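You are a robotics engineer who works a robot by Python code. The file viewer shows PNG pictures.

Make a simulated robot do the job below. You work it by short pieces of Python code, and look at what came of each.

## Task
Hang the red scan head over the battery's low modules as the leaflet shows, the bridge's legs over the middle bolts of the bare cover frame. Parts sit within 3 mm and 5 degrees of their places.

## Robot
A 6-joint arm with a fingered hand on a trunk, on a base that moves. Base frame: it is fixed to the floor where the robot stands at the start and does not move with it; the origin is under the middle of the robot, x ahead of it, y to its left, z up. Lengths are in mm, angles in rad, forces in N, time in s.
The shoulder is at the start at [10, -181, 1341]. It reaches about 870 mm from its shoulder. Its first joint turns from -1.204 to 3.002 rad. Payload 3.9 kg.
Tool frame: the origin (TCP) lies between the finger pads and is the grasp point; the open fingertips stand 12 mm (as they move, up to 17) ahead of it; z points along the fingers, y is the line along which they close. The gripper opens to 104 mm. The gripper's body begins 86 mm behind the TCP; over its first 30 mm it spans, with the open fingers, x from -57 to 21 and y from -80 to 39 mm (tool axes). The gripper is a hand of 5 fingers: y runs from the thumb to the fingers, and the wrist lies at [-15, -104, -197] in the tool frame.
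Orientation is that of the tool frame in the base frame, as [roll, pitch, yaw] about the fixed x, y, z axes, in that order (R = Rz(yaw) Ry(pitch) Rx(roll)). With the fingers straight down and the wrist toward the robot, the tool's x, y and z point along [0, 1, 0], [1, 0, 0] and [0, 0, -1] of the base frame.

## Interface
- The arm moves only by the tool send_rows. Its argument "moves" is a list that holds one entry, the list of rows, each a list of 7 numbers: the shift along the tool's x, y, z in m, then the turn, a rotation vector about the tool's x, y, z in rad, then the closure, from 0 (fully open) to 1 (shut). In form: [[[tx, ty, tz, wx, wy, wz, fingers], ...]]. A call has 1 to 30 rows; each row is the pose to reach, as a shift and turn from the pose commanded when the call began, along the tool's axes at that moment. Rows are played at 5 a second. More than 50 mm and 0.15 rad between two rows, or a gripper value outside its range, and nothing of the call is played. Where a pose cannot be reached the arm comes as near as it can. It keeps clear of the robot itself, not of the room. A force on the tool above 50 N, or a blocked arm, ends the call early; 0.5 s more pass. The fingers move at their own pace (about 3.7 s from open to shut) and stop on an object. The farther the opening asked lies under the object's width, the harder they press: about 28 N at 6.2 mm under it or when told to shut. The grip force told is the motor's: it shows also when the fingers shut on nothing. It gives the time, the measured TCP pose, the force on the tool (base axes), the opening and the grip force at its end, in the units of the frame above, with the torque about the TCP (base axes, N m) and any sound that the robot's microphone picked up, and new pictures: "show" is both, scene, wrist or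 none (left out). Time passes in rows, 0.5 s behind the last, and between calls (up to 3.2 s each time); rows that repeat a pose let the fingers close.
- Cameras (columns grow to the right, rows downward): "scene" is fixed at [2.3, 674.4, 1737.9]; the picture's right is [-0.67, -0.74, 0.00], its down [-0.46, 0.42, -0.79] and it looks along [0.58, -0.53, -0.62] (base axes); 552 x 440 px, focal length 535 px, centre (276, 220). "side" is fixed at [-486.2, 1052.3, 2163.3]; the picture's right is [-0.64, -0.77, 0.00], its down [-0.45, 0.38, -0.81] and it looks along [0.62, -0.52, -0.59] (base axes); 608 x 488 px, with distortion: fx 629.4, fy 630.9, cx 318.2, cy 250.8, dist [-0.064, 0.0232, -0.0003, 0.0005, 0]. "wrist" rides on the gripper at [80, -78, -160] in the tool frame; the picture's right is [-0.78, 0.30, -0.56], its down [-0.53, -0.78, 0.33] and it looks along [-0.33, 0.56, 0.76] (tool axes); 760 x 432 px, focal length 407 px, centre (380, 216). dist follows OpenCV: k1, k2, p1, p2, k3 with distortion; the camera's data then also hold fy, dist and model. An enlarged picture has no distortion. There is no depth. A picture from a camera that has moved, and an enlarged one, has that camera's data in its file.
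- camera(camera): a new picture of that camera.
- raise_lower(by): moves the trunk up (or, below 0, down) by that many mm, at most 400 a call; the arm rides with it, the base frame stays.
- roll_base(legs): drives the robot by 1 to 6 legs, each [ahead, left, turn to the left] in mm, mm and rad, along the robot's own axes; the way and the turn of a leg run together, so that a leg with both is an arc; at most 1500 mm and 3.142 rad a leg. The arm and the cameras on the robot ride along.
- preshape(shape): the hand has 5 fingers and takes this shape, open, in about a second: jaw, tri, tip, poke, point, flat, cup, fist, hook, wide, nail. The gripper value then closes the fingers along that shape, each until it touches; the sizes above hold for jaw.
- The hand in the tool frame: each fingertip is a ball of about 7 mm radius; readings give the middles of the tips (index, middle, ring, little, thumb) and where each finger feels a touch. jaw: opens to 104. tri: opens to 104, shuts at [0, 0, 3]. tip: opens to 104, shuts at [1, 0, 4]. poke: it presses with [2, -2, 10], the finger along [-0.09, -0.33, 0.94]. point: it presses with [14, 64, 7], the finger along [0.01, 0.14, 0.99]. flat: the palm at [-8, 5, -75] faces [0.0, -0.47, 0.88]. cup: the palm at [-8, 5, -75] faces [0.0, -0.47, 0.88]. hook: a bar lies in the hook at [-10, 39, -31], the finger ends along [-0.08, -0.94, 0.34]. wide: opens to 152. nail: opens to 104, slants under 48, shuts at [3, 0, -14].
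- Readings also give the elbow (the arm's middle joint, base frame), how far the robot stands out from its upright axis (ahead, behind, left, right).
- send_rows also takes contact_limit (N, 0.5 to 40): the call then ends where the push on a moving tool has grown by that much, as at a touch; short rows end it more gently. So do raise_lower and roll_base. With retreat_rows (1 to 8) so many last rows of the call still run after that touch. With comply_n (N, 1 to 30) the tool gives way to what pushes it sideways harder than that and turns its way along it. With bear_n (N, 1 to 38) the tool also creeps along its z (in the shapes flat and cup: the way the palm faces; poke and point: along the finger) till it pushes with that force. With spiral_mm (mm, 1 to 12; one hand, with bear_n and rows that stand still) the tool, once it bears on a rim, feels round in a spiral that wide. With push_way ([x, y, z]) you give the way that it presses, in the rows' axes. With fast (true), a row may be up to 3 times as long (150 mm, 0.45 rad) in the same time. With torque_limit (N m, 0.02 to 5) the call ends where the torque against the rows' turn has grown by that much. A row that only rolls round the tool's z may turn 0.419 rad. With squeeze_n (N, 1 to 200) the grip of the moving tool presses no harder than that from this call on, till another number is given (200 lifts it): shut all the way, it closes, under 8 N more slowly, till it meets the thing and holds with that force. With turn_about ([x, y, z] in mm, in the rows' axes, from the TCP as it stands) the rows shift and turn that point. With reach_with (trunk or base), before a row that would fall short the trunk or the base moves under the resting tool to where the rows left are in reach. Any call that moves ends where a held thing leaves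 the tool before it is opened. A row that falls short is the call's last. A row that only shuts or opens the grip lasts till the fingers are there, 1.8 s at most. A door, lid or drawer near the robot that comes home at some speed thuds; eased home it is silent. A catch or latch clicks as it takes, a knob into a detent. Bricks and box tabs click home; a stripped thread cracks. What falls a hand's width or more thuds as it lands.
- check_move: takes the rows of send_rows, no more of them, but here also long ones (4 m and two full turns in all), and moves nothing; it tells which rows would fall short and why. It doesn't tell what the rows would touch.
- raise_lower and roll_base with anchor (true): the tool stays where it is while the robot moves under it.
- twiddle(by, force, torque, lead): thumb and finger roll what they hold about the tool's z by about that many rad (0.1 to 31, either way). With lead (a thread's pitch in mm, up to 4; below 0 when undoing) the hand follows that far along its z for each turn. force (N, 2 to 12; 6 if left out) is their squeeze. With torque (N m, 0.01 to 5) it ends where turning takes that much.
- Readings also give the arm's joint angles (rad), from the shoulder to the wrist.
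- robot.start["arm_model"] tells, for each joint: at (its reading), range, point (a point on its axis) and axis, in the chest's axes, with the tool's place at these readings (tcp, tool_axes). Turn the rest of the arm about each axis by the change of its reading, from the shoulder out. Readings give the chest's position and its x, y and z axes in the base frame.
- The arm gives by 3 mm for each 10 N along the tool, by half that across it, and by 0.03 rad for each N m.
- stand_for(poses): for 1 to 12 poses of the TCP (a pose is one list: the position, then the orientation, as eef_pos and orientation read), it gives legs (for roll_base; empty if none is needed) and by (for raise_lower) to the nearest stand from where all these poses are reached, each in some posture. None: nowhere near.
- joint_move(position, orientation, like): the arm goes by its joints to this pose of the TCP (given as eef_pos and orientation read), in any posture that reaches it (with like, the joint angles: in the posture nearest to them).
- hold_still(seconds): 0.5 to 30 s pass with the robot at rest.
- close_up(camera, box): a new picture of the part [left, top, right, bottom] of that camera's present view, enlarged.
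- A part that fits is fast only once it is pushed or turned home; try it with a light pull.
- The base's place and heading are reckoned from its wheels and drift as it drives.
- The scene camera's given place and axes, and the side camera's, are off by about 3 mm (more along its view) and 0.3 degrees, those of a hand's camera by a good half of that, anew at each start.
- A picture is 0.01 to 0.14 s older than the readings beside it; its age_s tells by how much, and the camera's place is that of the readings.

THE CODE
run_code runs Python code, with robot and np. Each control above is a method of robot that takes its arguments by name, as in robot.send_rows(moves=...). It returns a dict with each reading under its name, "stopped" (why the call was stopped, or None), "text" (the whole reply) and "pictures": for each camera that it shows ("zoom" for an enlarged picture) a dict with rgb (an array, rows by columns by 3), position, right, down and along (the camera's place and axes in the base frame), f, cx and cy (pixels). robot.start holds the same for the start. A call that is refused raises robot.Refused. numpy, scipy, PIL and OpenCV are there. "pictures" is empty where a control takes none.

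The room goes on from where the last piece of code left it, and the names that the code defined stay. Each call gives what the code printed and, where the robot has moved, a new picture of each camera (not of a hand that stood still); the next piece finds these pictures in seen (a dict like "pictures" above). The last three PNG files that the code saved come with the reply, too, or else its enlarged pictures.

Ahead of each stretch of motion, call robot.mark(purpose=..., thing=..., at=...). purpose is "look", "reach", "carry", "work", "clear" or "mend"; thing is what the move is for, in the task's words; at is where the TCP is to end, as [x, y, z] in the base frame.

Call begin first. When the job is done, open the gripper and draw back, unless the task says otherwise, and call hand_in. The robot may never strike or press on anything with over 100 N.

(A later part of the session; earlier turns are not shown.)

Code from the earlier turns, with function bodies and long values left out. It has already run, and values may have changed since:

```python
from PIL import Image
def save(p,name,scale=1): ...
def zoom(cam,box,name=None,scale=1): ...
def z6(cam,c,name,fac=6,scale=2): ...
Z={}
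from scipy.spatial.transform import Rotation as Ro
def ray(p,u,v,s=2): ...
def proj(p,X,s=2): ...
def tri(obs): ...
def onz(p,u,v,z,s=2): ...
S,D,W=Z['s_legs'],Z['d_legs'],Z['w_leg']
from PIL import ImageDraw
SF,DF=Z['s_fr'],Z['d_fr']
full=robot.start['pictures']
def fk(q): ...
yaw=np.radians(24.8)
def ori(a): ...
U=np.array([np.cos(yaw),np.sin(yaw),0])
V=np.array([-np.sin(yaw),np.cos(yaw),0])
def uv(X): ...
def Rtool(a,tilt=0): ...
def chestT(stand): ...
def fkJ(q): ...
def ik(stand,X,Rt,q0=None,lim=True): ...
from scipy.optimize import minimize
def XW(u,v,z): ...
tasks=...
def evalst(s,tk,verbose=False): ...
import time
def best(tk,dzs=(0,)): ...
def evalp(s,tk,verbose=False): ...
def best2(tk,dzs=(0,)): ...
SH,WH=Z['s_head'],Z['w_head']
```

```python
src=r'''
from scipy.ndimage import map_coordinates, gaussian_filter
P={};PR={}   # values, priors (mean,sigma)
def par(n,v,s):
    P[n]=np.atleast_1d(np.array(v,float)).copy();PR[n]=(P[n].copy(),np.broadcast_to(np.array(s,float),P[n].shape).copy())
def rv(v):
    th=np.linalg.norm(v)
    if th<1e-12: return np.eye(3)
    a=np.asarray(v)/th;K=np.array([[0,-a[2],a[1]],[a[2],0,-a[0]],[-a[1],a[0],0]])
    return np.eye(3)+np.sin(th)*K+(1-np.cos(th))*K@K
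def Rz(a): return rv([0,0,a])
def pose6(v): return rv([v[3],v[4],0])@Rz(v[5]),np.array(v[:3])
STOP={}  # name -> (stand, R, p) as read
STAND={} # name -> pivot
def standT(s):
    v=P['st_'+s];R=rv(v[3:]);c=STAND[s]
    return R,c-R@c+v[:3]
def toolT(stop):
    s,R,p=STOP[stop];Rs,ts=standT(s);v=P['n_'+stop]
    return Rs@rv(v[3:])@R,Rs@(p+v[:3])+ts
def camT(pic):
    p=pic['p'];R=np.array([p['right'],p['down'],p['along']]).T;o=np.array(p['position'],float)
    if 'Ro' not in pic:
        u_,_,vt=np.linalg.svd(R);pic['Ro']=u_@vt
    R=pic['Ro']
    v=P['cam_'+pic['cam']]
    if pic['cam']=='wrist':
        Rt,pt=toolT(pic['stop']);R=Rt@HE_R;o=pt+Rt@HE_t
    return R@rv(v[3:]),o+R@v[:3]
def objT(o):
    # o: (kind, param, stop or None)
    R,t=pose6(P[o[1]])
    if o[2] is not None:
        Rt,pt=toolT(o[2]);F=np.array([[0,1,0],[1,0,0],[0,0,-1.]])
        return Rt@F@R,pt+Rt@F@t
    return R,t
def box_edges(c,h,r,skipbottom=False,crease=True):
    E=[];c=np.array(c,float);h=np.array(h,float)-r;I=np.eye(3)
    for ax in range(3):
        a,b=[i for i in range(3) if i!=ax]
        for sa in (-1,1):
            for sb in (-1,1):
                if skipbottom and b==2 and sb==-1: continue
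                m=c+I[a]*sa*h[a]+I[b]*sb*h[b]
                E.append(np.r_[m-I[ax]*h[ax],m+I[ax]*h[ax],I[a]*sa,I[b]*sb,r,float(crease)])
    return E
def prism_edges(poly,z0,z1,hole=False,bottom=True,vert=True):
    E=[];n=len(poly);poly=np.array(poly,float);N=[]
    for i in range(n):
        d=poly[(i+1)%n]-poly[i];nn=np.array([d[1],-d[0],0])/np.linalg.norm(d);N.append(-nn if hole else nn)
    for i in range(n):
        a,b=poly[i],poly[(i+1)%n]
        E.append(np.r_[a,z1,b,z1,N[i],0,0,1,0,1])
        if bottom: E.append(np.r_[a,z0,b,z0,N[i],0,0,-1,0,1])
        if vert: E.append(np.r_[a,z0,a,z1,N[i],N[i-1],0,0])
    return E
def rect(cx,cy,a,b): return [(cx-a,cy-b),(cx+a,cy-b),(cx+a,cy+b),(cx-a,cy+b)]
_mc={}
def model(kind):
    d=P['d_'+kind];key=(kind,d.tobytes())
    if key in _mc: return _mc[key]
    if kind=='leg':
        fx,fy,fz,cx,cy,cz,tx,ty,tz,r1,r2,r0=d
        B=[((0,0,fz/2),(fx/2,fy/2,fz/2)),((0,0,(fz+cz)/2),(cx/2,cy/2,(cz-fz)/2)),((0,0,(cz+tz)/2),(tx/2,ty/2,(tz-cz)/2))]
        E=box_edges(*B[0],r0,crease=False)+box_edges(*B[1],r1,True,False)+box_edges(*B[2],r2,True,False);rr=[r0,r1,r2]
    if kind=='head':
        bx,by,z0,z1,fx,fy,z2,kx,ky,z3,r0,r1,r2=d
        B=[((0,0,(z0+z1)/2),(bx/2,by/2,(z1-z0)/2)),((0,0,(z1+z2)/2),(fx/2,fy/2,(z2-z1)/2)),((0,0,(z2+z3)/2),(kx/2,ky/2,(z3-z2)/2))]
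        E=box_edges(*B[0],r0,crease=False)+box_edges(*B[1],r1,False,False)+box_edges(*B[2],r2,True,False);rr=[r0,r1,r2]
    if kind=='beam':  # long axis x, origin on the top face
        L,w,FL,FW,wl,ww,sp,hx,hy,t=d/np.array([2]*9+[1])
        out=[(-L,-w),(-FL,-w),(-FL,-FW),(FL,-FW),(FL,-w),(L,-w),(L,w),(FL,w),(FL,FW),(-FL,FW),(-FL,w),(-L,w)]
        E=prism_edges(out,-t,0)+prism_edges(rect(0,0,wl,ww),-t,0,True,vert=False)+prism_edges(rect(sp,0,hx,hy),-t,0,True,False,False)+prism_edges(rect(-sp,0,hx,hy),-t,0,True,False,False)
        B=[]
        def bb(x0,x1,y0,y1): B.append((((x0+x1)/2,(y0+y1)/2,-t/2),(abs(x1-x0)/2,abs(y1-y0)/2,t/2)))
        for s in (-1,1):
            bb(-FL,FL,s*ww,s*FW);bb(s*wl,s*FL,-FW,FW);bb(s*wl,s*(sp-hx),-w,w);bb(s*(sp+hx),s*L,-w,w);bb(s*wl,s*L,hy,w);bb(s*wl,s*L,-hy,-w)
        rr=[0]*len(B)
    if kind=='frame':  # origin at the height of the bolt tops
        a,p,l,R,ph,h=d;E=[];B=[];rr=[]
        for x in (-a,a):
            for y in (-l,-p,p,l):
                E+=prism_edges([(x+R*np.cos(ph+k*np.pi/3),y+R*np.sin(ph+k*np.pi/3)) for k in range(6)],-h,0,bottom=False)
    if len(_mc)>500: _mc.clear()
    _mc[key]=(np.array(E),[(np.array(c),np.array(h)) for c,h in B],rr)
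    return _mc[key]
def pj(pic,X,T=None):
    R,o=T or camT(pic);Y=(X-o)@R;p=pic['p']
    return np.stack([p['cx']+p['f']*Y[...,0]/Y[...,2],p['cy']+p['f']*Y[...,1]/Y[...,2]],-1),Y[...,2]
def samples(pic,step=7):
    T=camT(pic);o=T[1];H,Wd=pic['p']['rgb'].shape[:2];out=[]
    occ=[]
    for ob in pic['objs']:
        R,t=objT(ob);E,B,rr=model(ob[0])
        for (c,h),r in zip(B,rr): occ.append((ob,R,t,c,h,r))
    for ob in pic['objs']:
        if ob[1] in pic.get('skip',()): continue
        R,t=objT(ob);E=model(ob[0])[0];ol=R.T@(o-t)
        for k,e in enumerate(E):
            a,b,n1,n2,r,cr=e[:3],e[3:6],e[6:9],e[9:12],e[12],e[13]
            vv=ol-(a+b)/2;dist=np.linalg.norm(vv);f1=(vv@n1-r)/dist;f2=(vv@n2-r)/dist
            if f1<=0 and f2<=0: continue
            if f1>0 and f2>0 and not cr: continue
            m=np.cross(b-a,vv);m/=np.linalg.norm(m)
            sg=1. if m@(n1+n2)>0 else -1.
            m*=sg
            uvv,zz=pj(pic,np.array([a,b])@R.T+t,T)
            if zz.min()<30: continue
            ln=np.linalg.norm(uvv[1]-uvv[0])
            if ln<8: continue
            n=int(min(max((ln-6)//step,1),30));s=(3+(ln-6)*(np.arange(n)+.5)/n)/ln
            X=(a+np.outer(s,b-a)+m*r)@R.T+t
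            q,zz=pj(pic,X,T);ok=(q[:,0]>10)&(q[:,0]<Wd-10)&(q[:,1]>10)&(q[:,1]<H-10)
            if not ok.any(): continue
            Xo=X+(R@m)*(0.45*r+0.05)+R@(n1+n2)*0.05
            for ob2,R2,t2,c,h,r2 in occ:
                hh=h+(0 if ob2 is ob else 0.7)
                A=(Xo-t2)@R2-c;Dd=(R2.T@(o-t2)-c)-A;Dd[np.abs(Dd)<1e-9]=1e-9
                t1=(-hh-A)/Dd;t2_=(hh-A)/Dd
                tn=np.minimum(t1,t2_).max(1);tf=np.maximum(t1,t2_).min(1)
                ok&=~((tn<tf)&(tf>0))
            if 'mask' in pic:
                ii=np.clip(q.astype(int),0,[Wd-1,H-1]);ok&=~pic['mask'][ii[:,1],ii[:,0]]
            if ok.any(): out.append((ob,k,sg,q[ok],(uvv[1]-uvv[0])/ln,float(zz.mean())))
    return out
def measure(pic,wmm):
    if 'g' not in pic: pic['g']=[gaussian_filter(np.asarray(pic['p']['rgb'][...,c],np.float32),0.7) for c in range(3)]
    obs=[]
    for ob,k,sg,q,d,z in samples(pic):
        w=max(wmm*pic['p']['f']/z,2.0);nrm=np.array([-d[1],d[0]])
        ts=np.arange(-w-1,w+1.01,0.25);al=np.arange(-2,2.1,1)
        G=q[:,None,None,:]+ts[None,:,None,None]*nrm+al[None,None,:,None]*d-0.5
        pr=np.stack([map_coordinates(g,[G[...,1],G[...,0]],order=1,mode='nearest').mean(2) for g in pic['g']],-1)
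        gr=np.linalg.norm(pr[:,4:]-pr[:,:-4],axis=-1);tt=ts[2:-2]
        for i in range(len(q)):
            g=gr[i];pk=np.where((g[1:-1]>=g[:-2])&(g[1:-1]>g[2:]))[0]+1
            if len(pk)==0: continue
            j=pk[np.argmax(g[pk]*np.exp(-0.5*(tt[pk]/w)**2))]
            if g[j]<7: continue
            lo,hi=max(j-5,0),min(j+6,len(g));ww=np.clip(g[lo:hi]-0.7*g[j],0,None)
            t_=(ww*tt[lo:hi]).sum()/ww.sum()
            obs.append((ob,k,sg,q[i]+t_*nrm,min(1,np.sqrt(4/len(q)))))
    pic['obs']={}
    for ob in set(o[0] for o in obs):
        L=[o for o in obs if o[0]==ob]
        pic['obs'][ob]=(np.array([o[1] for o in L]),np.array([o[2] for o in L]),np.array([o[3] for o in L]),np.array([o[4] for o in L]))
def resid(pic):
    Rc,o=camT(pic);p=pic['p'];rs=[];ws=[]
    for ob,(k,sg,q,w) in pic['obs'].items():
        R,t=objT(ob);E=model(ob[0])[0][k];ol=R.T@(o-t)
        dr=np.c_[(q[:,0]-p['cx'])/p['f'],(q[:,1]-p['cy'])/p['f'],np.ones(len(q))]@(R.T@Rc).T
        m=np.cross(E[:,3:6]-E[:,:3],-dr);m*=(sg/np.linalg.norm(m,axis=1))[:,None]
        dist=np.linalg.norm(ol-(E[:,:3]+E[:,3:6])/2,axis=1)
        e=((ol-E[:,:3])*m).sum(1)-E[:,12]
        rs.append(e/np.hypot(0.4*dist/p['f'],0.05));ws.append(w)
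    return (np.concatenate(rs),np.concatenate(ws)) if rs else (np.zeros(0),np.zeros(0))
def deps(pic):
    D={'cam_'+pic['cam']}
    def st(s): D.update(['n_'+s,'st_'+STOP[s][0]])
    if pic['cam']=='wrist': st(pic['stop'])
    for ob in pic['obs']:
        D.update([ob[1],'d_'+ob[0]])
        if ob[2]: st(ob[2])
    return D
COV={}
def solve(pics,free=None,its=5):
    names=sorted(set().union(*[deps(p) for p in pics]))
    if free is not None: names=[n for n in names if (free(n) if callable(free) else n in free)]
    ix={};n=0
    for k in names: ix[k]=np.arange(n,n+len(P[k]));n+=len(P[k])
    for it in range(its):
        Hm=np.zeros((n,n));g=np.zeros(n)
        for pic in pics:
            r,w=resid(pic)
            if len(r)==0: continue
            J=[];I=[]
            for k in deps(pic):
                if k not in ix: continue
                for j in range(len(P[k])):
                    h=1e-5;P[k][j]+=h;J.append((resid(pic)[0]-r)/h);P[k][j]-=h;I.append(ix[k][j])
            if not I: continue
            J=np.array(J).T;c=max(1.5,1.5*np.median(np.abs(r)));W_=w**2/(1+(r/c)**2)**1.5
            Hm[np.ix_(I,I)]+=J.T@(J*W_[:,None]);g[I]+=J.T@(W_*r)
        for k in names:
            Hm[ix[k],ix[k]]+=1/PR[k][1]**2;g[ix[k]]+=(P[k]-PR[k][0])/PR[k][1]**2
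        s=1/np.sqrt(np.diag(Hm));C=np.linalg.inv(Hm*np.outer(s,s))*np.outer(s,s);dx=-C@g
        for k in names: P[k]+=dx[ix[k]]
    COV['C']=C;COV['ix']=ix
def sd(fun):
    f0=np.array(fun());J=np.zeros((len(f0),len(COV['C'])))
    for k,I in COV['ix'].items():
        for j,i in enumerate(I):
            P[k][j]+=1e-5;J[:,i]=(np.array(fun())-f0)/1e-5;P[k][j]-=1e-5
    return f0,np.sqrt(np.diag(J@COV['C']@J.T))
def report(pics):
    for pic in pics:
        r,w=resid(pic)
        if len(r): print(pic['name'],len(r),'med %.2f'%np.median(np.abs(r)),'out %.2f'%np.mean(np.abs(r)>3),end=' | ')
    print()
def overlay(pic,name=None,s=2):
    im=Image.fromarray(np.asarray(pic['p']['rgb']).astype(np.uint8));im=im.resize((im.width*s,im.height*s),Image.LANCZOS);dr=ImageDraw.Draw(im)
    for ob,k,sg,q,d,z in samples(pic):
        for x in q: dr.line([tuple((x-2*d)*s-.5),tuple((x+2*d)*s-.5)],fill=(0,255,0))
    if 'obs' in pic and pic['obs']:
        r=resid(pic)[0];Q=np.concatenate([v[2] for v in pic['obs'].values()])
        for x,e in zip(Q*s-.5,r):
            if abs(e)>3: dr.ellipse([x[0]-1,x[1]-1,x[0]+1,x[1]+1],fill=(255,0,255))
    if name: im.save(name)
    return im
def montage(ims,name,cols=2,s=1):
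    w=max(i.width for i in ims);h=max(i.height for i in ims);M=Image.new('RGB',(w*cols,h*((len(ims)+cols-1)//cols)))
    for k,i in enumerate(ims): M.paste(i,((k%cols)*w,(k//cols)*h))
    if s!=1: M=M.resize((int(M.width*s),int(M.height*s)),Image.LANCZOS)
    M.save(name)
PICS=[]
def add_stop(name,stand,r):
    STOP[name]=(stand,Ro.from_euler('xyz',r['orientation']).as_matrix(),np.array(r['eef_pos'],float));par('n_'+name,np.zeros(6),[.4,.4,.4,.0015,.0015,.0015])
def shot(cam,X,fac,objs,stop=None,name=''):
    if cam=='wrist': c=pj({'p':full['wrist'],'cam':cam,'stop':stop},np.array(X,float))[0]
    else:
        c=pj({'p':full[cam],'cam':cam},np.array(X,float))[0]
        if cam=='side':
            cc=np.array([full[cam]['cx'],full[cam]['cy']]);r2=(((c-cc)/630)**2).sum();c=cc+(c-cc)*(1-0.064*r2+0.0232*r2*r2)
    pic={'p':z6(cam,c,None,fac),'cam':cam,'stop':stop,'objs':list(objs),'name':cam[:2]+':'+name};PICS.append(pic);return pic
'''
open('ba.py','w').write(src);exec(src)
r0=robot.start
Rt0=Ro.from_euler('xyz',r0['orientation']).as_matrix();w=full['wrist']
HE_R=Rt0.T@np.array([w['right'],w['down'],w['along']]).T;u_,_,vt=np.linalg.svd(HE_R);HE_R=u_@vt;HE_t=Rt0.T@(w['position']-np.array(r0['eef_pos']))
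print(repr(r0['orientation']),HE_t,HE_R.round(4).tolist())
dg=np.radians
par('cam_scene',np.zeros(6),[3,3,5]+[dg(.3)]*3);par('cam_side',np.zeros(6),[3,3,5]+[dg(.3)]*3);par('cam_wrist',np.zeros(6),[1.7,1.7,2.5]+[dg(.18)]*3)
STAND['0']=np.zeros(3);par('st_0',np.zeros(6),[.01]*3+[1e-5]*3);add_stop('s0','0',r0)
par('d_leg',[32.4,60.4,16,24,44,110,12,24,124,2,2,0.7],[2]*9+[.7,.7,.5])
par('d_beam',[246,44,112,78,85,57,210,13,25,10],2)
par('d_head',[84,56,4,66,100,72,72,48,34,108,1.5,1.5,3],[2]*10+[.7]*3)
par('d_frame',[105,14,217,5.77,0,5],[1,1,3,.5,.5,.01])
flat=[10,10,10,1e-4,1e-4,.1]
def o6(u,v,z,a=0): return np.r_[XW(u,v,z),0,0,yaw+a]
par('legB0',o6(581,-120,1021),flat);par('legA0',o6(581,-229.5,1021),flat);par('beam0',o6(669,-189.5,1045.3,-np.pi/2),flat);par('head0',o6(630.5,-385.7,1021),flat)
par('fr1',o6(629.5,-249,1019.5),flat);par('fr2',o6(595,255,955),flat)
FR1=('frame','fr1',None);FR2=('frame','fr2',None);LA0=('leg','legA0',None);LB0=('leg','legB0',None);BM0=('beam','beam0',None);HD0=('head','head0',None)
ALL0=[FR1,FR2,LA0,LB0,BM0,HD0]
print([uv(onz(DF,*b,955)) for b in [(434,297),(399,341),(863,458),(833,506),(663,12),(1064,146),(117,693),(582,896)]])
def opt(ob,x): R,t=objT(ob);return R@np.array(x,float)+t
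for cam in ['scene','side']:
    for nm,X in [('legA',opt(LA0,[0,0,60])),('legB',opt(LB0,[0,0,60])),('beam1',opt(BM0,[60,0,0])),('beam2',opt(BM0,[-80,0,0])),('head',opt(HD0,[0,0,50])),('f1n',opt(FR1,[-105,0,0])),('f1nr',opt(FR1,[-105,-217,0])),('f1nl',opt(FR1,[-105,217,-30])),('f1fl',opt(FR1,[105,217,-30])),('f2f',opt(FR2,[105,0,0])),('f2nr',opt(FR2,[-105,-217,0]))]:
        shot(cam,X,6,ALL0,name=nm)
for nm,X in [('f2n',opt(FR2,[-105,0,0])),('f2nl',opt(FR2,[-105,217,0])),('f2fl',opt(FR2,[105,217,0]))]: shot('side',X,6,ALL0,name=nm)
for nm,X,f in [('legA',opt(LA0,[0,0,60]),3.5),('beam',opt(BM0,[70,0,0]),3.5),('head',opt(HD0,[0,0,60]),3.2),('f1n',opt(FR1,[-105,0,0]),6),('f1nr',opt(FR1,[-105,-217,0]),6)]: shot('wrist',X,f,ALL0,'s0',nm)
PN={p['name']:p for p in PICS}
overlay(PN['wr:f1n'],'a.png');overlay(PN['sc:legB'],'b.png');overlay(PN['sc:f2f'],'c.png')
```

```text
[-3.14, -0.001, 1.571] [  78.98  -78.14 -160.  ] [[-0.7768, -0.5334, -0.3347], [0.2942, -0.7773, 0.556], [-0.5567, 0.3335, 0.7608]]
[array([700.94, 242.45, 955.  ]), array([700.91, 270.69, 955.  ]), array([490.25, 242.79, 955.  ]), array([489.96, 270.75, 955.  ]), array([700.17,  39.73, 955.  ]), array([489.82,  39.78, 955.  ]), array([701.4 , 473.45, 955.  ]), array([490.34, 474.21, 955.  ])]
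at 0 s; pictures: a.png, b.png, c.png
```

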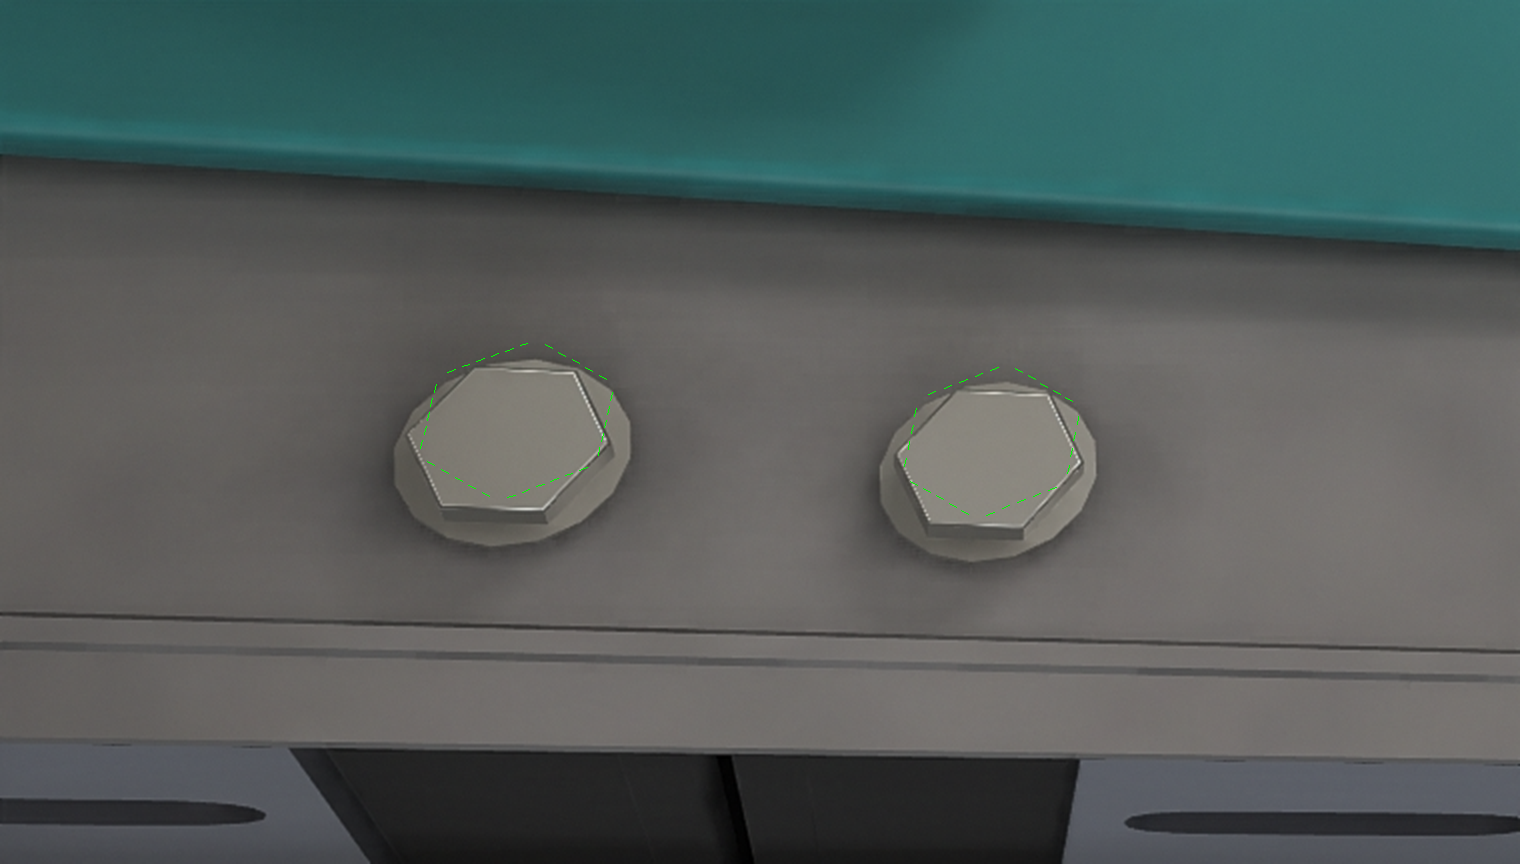

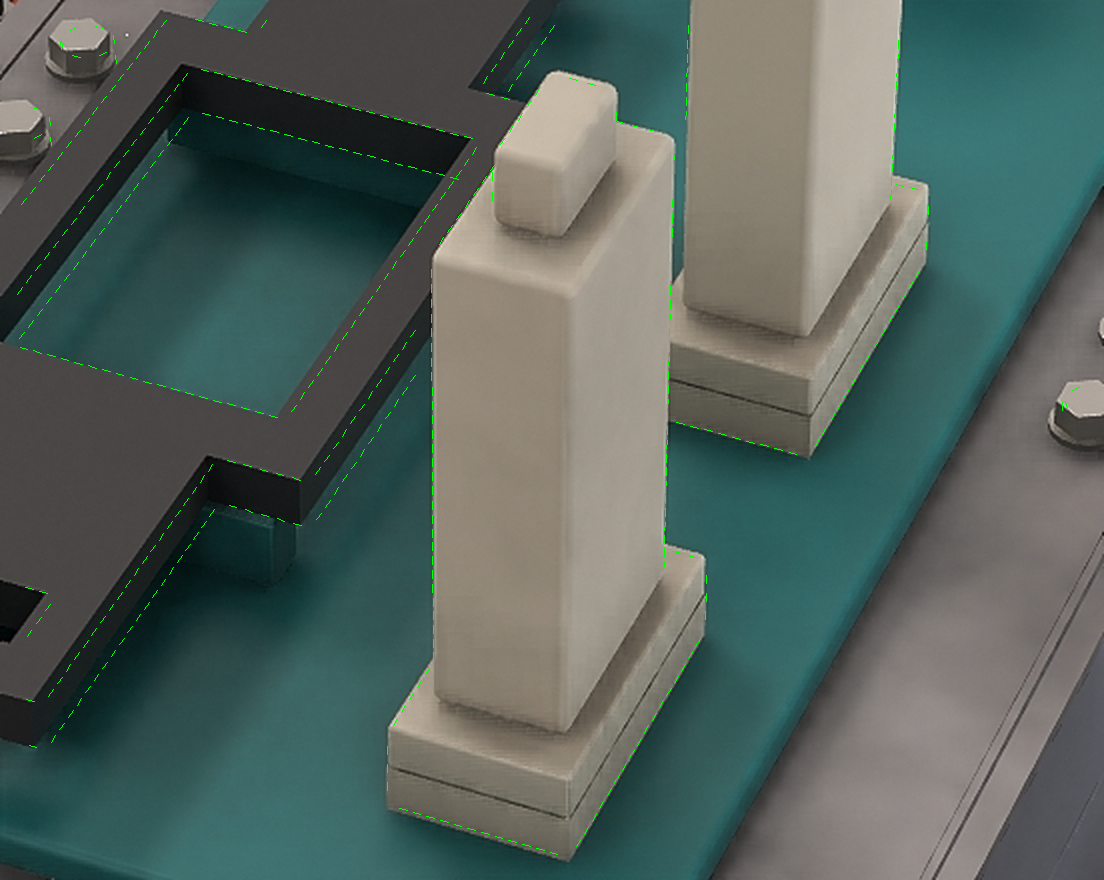

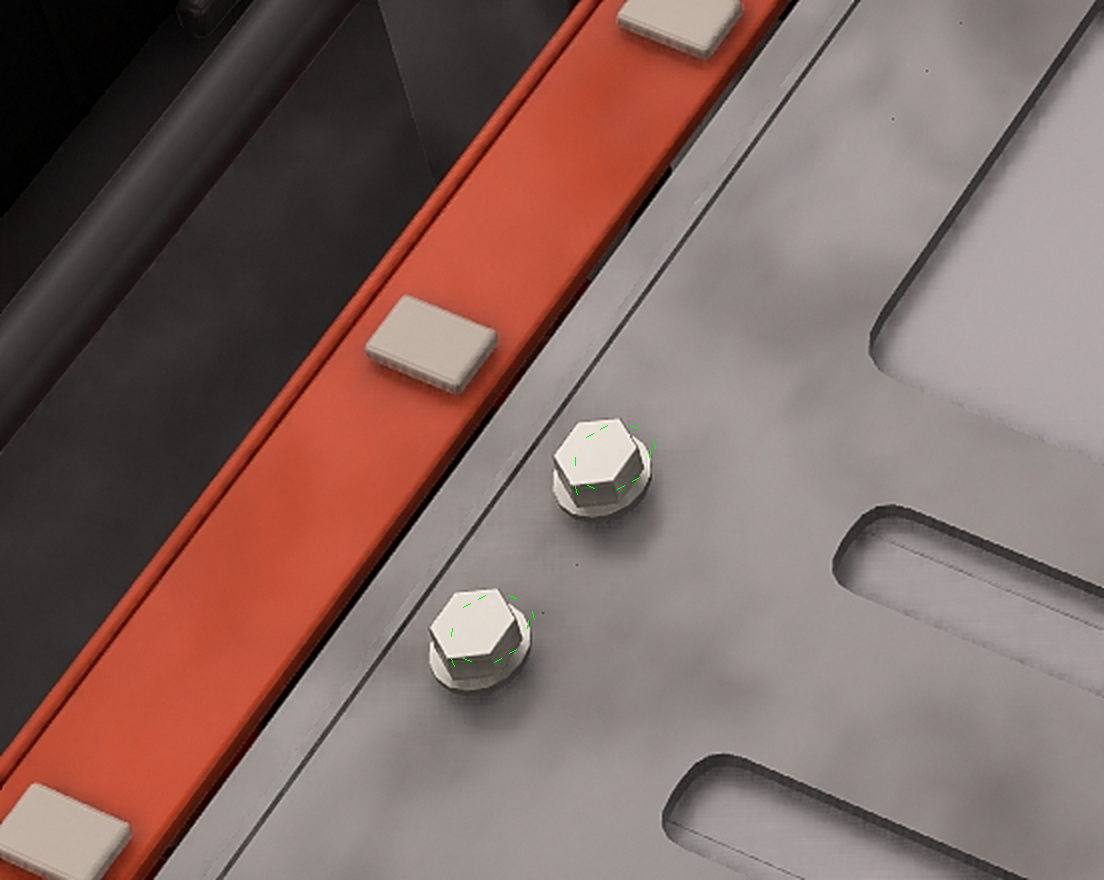

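```python
par('d_frame',[105,14,217,5.77,np.pi/6,5],[1,1,3,.5,.02,.01])
par('fr2',o6(595.5,256.5,955),flat)
def fit(pics,ws=(3,2,1.2,.8,.6),free=None,extra=[],its=3):
    for w in ws:
        for p in pics: measure(p,w)
        solve(pics+extra,free,its)
    report(pics)
t0=time.time()
for p in PICS: p['skip']=('fr1','fr2')
fit([p for p in PICS if p['name'][3]!='f'],ws=(3,2,1.2))
for p in PICS: p['skip']=()
fit(PICS,ws=(1.5,1.2,.8,.6))
print(time.time()-t0)
def show(names):
    for k in names:
        v=P[k]
        if k.startswith('cam') or k.startswith('st_') or k.startswith('n_'): print(k,v[:3],np.degrees(v[3:]).round(3).tolist())
        elif k.startswith('d_'): print(k,v)
        elif k.startswith('h_'): print(k,v[:3],np.degrees(v[3:]))
        else: print(k,uv(v[:3]),'tilt(u,v)',np.degrees([v[3:5]@U[:2],v[3:5]@V[:2]]),'yaw %.2f'%np.degrees(v[5]-yaw))
show(P)
montage([overlay(PN[k],s=1) for k in ['sc:f2f','sc:f2nr','sc:f1fl','si:f2n','si:f2nl','si:f2fl']],'a.png',3);overlay(PN['wr:head'],'b.png');overlay(PN['wr:legA'],'c.png')
```

```text
sc:legA 345 med 0.16 out 0.01 | sc:legB 369 med 0.17 out 0.01 | sc:beam1 426 med 0.15 out 0.01 | sc:beam2 346 med 0.14 out 0.01 | sc:head 260 med 0.17 out 0.01 | si:legA 417 med 0.14 out 0.01 | si:legB 411 med 0.36 out 0.01 | si:beam1 469 med 0.12 out 0.01 | si:beam2 361 med 0.35 out 0.01 | si:head 278 med 0.20 out 0.01 | wr:legA 280 med 0.11 out 0.01 | wr:beam 312 med 0.15 out 0.04 | wr:head 305 med 0.26 out 0.00 | 
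sc:legA 361 med 0.15 out 0.01 | sc:legB 384 med 0.16 out 0.01 | sc:beam1 443 med 0.14 out 0.00 | sc:beam2 353 med 0.14 out 0.01 | sc:head 270 med 0.15 out 0.00 | sc:f1n 127 med 0.27 out 0.02 | sc:f1nr 75 med 0.26 out 0.04 | sc:f1nl 8 med 0.47 out 0.00 | sc:f1fl 74 med 0.20 out 0.00 | sc:f2f 24 med 0.49 out 0.00 | sc:f2nr 8 med 0.55 out 0.00 | si:legA 436 med 0.16 out 0.01 | si:legB 423 med 0.23 out 0.01 | si:beam1 484 med 0.20 out 0.01 | si:beam2 382 med 0.51 out 0.00 | si:head 286 med 0.22 out 0.00 | si:f1n 273 med 0.44 out 0.01 | si:f1nr 129 med 0.20 out 0.01 | si:f1nl 75 med 0.52 out 0.01 | si:f1fl 135 med 0.37 out 0.00 | si:f2f 16 med 0.37 out 0.00 | si:f2nr 14 med 0.36 out 0.00 | si:f2n 16 med 0.44 out 0.00 | si:f2nl 11 med 0.28 out 0.00 | si:f2fl 8 med 0.50 out 0.00 | wr:legA 277 med 0.11 out 0.00 | wr:beam 323 med 0.14 out 0.01 | wr:head 312 med 0.28 out 0.00 | wr:f1n 58 med 0.40 out 0.00 | wr:f1nr 20 med 0.92 out 0.00 | 
14.643923997879028
cam_scene [-0.58 -1.22 -1.68] [-0.018, 0.113, -0.097]
cam_side [0.23 0.79 1.41] [0.072, -0.022, -0.112]
cam_wrist [-0.22  0.16  1.18] [0.077, -0.136, 0.134]
st_0 [ 0. -0. -0.] [0.0, 0.0, -0.0]
n_s0 [ 0.01 -0.01 -0.03] [0.045, -0.009, -0.003]
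d_leg [ 32.15  60.14  18.12  24.11  44.1  110.67  12.14  24.09 125.75   2.3    2.51   0.58]
d_beam [246.32  44.12 112.22  78.15  85.17  57.22 210.27  13.41  25.25  10.03]
d_head [ 84.12  56.02   4.42  66.03  97.63  69.7   72.34  49.09  36.99 107.34   2.48   1.36   2.43]
d_frame [105.16  14.02 217.26   5.64   0.51   5.  ]
legB0 [ 578.69 -118.19 1023.6 ] tilt(u,v) [-0.  0.] yaw 0.15
legA0 [ 578.82 -228.54 1023.45] tilt(u,v) [-0.  0.] yaw 0.05
beam0 [ 668.94 -188.42 1047.84] tilt(u,v) [ 0. -0.] yaw -89.97
head0 [ 628.91 -383.6  1024.23] tilt(u,v) [0. 0.] yaw 0.02
fr1 [ 628.92 -248.07 1022.92] tilt(u,v) [0. 0.] yaw 0.02
fr2 [595.43 255.37 956.74] tilt(u,v) [-0. -0.] yaw 0.02
at 0 s; pictures: a.png, b.png, c.png
```

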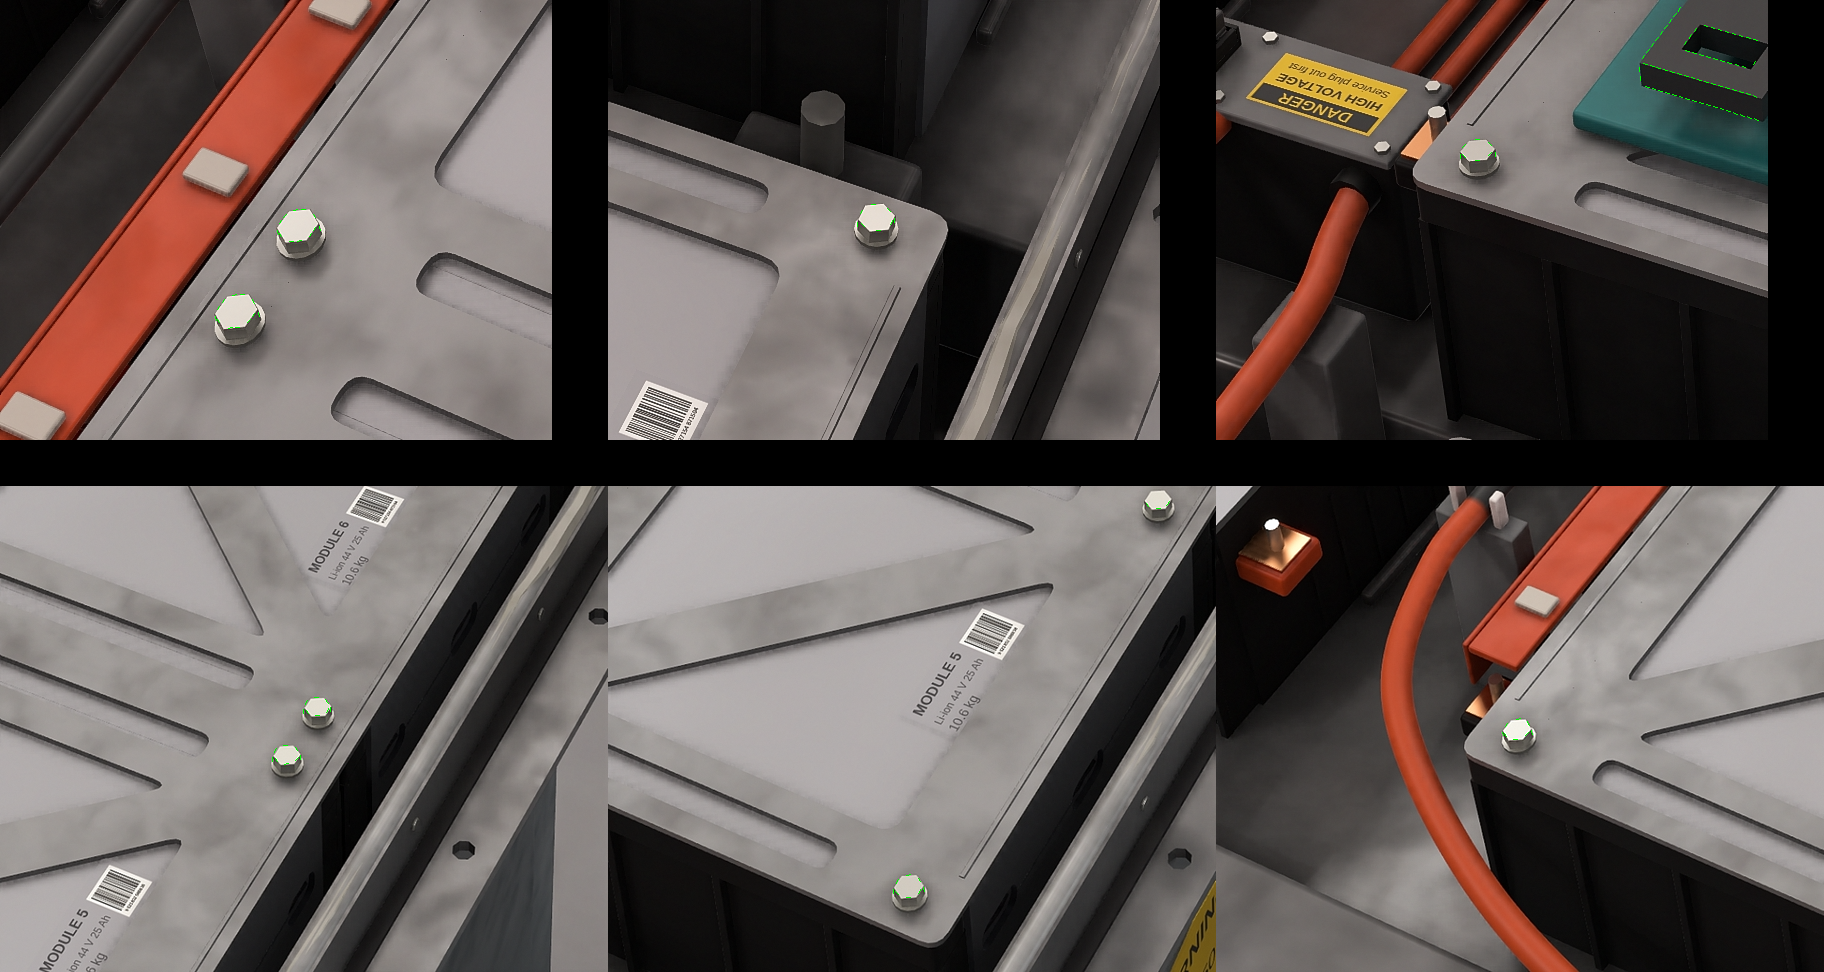

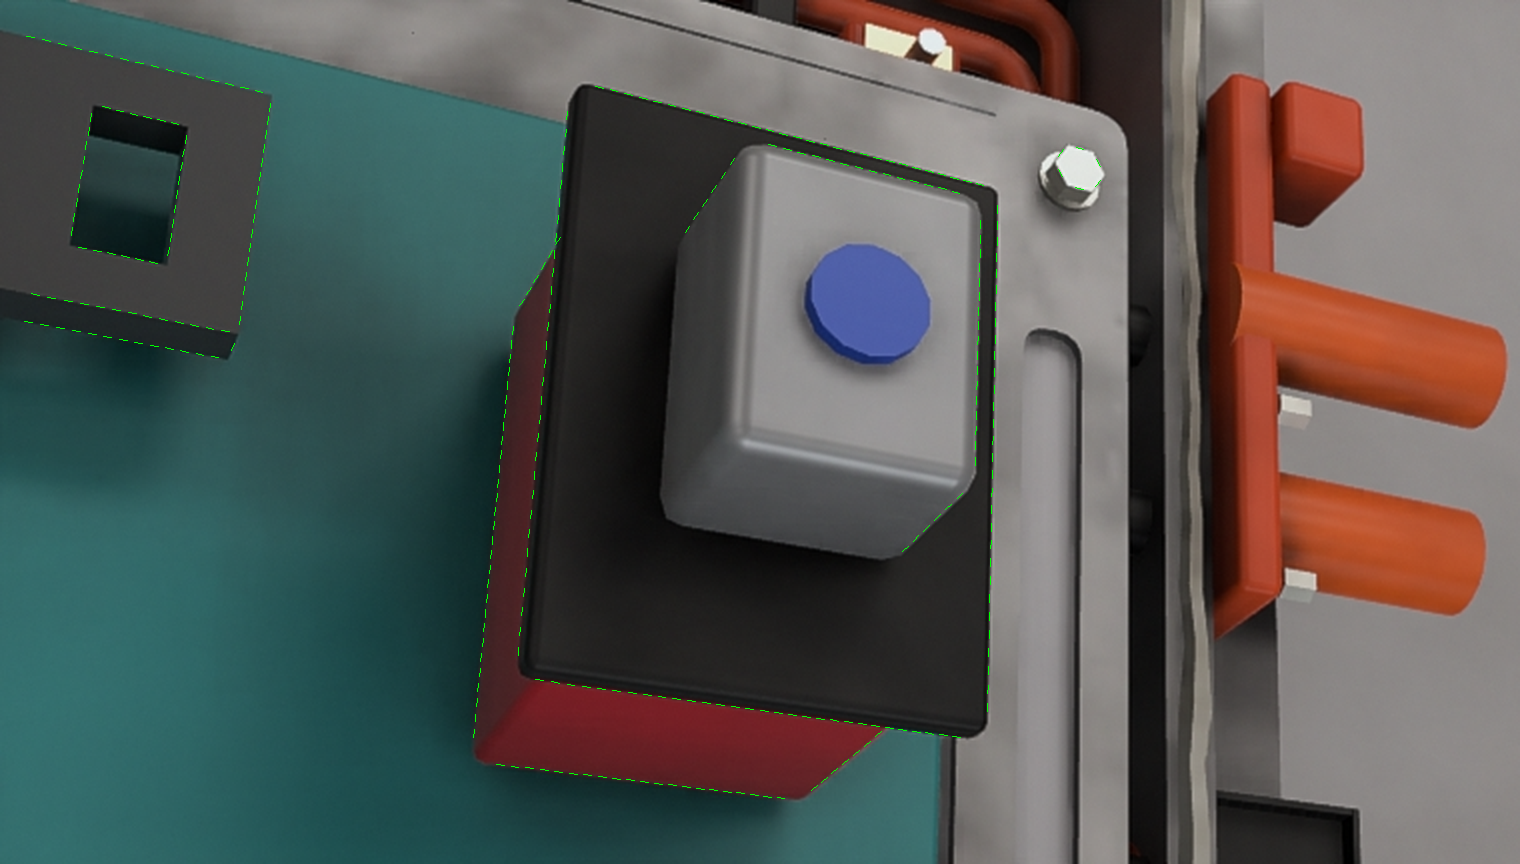

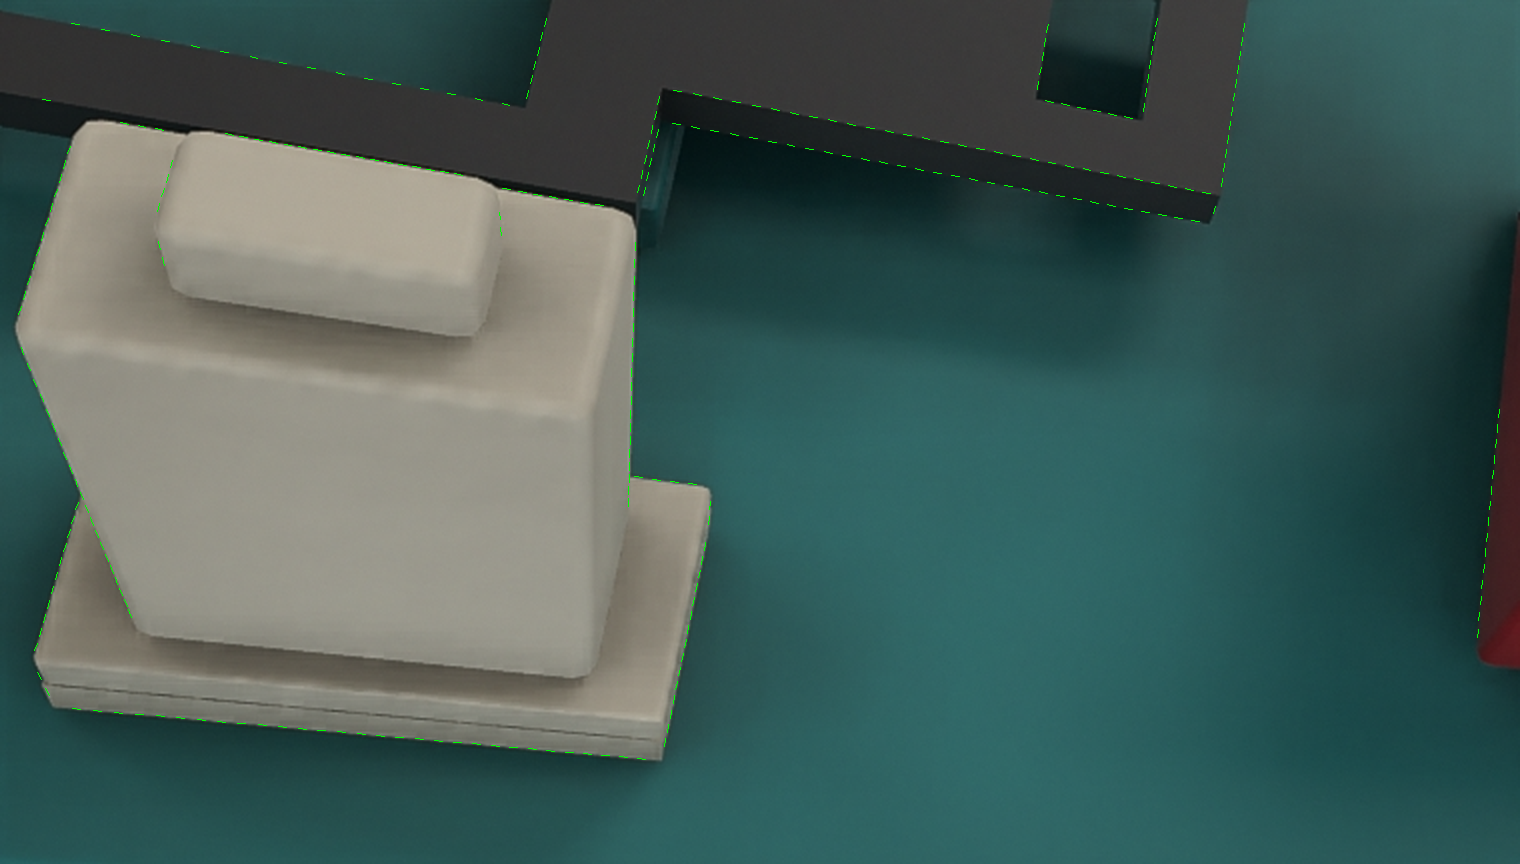

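```python
PR['d_frame']=(np.array([105,14,217,5.65,np.pi/6,5]),np.array([.02,.02,.5,.3,.005,.01]))
PR['d_beam']=(np.array([246,44,112,78,85.2,57.2,210,13.2,25.2,10]),np.array([.05,.1,.1,.1,.1,.1,.03,.1,.1,.1]))
PR['d_leg']=(np.array([32,60,18,24,44,110.5,12,24,125.5,2.3,2.5,.6]),np.array([.1,.1,.3,.1,.1,.5,.1,.1,.5,.5,.5,.5]))
PR['d_head'][0][2]=4;PR['d_head'][1][2]=.01
solve(PICS);show(P)
tasks.update({'legB':(XW(578.7,-118,1112),0),'legBhi':(XW(578.7,-118,1190),0),'legA':(XW(578.7,-228,1112),0),'legAhi':(XW(578.7,-228,1180),0),'near':(XW(490.4,255,1038),0),'nearhi':(XW(490.4,255,1130),0),'far':(XW(700.4,255,1038),0),'farhi':(XW(700.4,255,1130),0),'beam':(XW(669,-188,1042),0),'bp':(XW(595,255,1065),np.pi/2),'bphi':(XW(595,255,1130),np.pi/2)})
s1=best2({k:tasks[k] for k in ['legB','legBhi','near','nearhi']})
s2=best2({k:tasks[k] for k in ['legA','legAhi','far','farhi','beam','bp','bphi']})
for s in [(-80,280,0.25,0),(-100,250,0.3,0),(-100,220,0.35,0)]:
    print(s,evalp(s,{k:tasks[k] for k in ['legB','legBhi','near','nearhi']},True))
```

```text
cam_scene [-0.45 -1.44 -0.81] [-0.015, 0.116, -0.096]
cam_side [0.31 0.61 3.35] [0.075, -0.019, -0.111]
cam_wrist [-0.48  0.15  0.9 ] [0.077, -0.137, 0.137]
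st_0 [-0.  0. -0.] [0.0, 0.0, -0.0]
n_s0 [-0.    0.01 -0.04] [0.043, -0.01, -0.004]
d_leg [ 32.05  60.01  18.02  24.03  44.01 110.45  12.05  24.   125.49   2.21   2.36   0.46]
d_beam [245.99  44.05 112.06  78.04  85.09  57.14 210.    13.36  25.21  10.02]
d_head [ 84.01  55.95   4.    65.52  97.49  69.6   71.84  49.03  36.95 106.78   2.5    1.38   2.45]
d_frame [105.    14.   216.95   5.63   0.52   5.  ]
legB0 [ 578.45 -118.03 1024.32] tilt(u,v) [-0.  0.] yaw 0.14
legA0 [ 578.55 -228.21 1024.19] tilt(u,v) [-0.  0.] yaw 0.04
beam0 [ 668.54 -188.14 1048.52] tilt(u,v) [ 0. -0.] yaw -89.97
head0 [ 628.57 -383.04 1025.35] tilt(u,v) [0. 0.] yaw 0.02
fr1 [ 628.58 -247.71 1023.63] tilt(u,v) [ 0. -0.] yaw 0.02
fr2 [595.16 255.03 957.54] tilt(u,v) [-0. -0.] yaw 0.02
1.21 [-181.88   28.13    0.56    0.  ]
   legB [ 0.75  0.6   0.    1.33  0.27 -1.51  0.34] 0.0 lim 0.5 sv 77
   legBhi [ 0.93  0.6   0.    1.31  0.24 -1.66  0.28] 0.0 lim 0.35 sv 73
   near [ 0.94 -0.21  0.    0.85 -0.54 -1.29  0.71] 0.0 lim 0.19 sv 73
   nearhi [ 1.06 -0.22  0.    0.93 -0.52 -1.48  0.63] 0.0 lim 0.18 sv 78
0.81 [-23.   192.79   0.2    0.  ]
   legA [ 0.44  0.96  0.    1.61  0.83 -1.4   0.21] 0.0 lim 0.61 sv 52
   legAhi [ 0.61  0.96  0.    1.61  0.84 -1.57  0.19] 0.0 lim 0.43 sv 49
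   far [ 1.07 -0.27  0.    0.6  -0.41 -1.1   0.48] 0.0 lim 0.13 sv 49
   farhi [ 1.17 -0.28  0.    0.71 -0.37 -1.3   0.42] 0.0 lim 0.12 sv 58
   beam [ 0.77  0.57  0.    1.09  0.46 -1.28 -0.06] 0.0 lim 0.73 sv 69
   bp [ 1.   -0.11  0.    1.02  0.57 -1.78 -1.09] 0.0 lim 0.23 sv 67
   bphi [ 1.09 -0.12  0.    1.07  0.59 -1.89 -1.  ] 0.0 lim 0.12 sv 71
   legB [ 0.65  0.8   0.    1.39  0.66 -1.44  0.09] 0.0 lim 0.56 sv 64
   legBhi [ 0.84  0.79  0.    1.38  0.63 -1.62  0.06] 0.0 lim 0.39 sv 60
   near [ 0.48 -0.28  0.    1.73 -0.42 -1.57  0.16] 0.0 lim 0.12 sv 98
   nearhi [ 0.67 -0.29  0.    1.78 -0.45 -1.8   0.11] 0.0 lim 0.11 sv 93
(-80, 280, 0.25, 0) 0.7334928130589279
   legB [ 0.65  0.79  0.    1.39  0.62 -1.45  0.13] 0.0 lim 0.56 sv 64
   legBhi [ 0.84  0.79  0.    1.37  0.59 -1.62  0.09] 0.0 lim 0.38 sv 60
   near [ 0.53 -0.26  0.    1.64 -0.43 -1.54  0.23] 0.0 lim 0.14 sv 102
   nearhi [ 0.7  -0.27  0.    1.69 -0.45 -1.76  0.17] 0.0 lim 0.13 sv 99
(-100, 250, 0.3, 0) 0.8808464016411041
   legB [ 0.55  0.85  0.    1.49  0.65 -1.45  0.25] 0.0 lim 0.56 sv 60
   legBhi [ 0.75  0.85  0.    1.49  0.63 -1.64  0.21] 0.0 lim 0.37 sv 57
   near [ 0.53 -0.27  0.    1.62 -0.47 -1.54  0.28] 0.0 lim 0.13 sv 103
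   nearhi [ 0.71 -0.28  0.    1.68 -0.49 -1.76  0.22] 0.0 lim 0.12 sv 100
(-100, 220, 0.35, 0) 0.807738595030975
at 0 s; pictures: none, as the robot has not moved
```

```python
last=robot.start
def pr(r):
    print({k:r[k] for k in r if k not in ('text','pictures','chest axes','stands out','trunk travel left (down, up)','arm_model')})
def base_leg(s,off=np.zeros(3)):
    x,y,h=last['robot x, y, heading'];b=XW(s[0],s[1],0)+off;th=yaw+s[2]-h
    d=Rz(-h-th/2)@(b-np.array([x,y,0]));d*=1 if abs(th)<1e-6 else (th/2)/np.sin(th/2)
    return [round(float(d[0]),1),round(float(d[1]),1),round(float(th),3)]
S1=(-120,200,0.38,0)
evalp(S1,{k:tasks[k] for k in ['legB','legBhi','near','nearhi']},True)
gB=opt(LB0,[0,0,88])
robot.mark(purpose='reach',thing="the bridge's first leg",at=gB.round(1).tolist())
lg=base_leg(S1);print(lg)
last=robot.roll_base(legs=[lg]);pr(last)
print(uv(np.array(last['robot x, y, heading'])),uv(np.array(last['eef_pos'])))
```

```text
legB [ 0.61  0.81  0.    1.44  0.59 -1.46  0.24] 0.0 lim 0.55 sv 63
   legBhi [ 0.8   0.8   0.    1.42  0.57 -1.63  0.19] 0.0 lim 0.37 sv 60
   near [ 0.59 -0.24  0.    1.53 -0.46 -1.51  0.33] 0.0 lim 0.16 sv 107
   nearhi [ 0.75 -0.25  0.    1.58 -0.48 -1.72  0.27] 0.0 lim 0.15 sv 106
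[-124.1, 203.4, 0.811]
{'stopped': None, 'time_s': 3.0, 'eef_pos': [317.1, 469.8, 1304.1], 'orientation': [-3.14, -0.002, 2.379], 'force': [0.2, 1.1, 0.2], 'moment': [0.03, 0.01, 0.03], 'grip_width': 103.5, 'finger_force': 0.0, 'shape': 'jaw', 'fingertips': [[5.7, 58.3, 2.7], [-10.8, 58.8, 3.7], [-28.7, 59.1, 0.5], [-43.2, 57.3, -18.4], [-0.5, -59.3, 2.1]], 'joint angles': [1.187, -0.234, 0.0, 1.47, -0.222, -2.014, 0.026], 'elbow': [103.0, 295.0, 1245.5], 'robot x, y, heading': [-193.8, 135.4, 0.811], 'chest position': [-212.0, 115.3, 1339.7]}
[-119.13  204.2     0.81] [ 484.91  293.47 1304.1 ]
at 3 s; pictures: scene, wrist, side
```

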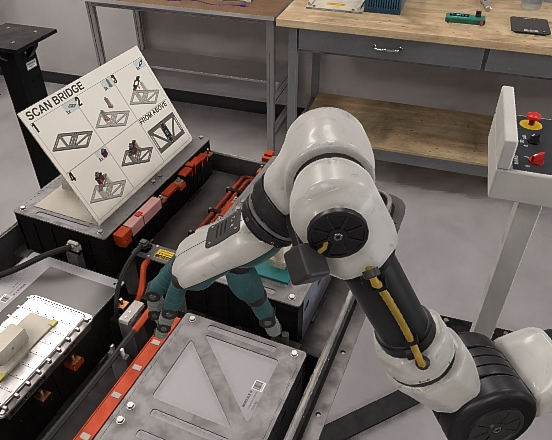

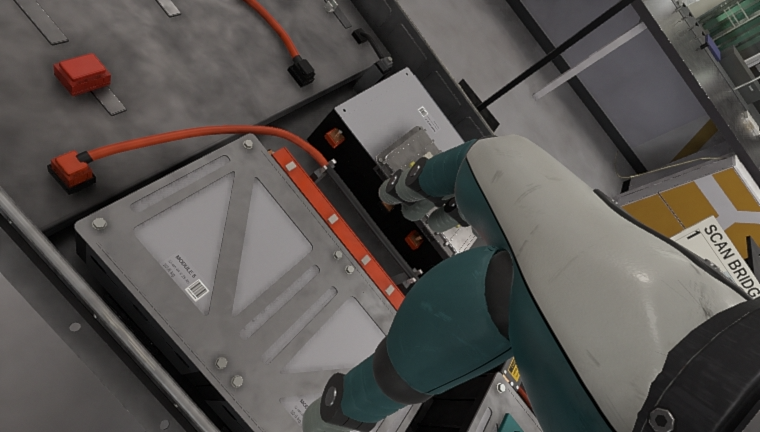

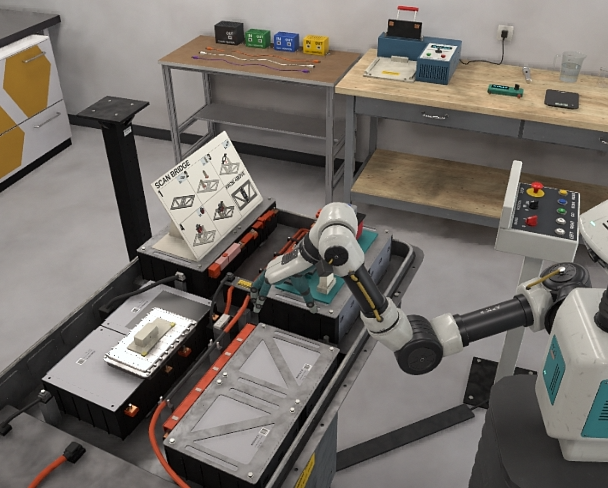

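```python
def add_stop(name,stand,r=None):
    w=robot.camera(camera='wrist')['pictures']['wrist']
    R=np.array([w['right'],w['down'],w['along']]).T;u_,_,vt=np.linalg.svd(R);R=u_@vt@HE_R.T
    p=np.array(w['position'])-R@HE_t
    Rr=Ro.from_euler('xyz',last['orientation']).as_matrix()
    print('stop',name,'vs reading',p-last['eef_pos'],(Ro.from_matrix(R@Rr.T).as_rotvec()*1000))
    STOP[name]=(stand,R,p);par('n_'+name,np.zeros(6),[.4,.4,.4,.0015,.0015,.0015])
    return {'p':w,'cam':'wrist','stop':name,'name':'wr:full'+name}
def add_stand(name):
    x,y,h=last['robot x, y, heading'];STAND[name]=np.array([x,y,0]);par('st_'+name,np.zeros(6),[15,15,.3,2e-4,2e-4,.03])
add_stand('1');f1=add_stop('s1','1');f1['objs']=[FR2]
new=[shot('wrist',opt(FR2,x),6,[FR2],'s1',nm) for nm,x in [('n',[-105,0,0]),('f',[105,0,0]),('nl',[-105,217,0]),('fl',[105,217,0])]]
montage([overlay(p,s=1) for p in new],'a.png')
```

```text
stop s1 vs reading [-1.14  1.13  0.91] [-0.12  1.91  1.53]
at 3 s; pictures: a.png
```

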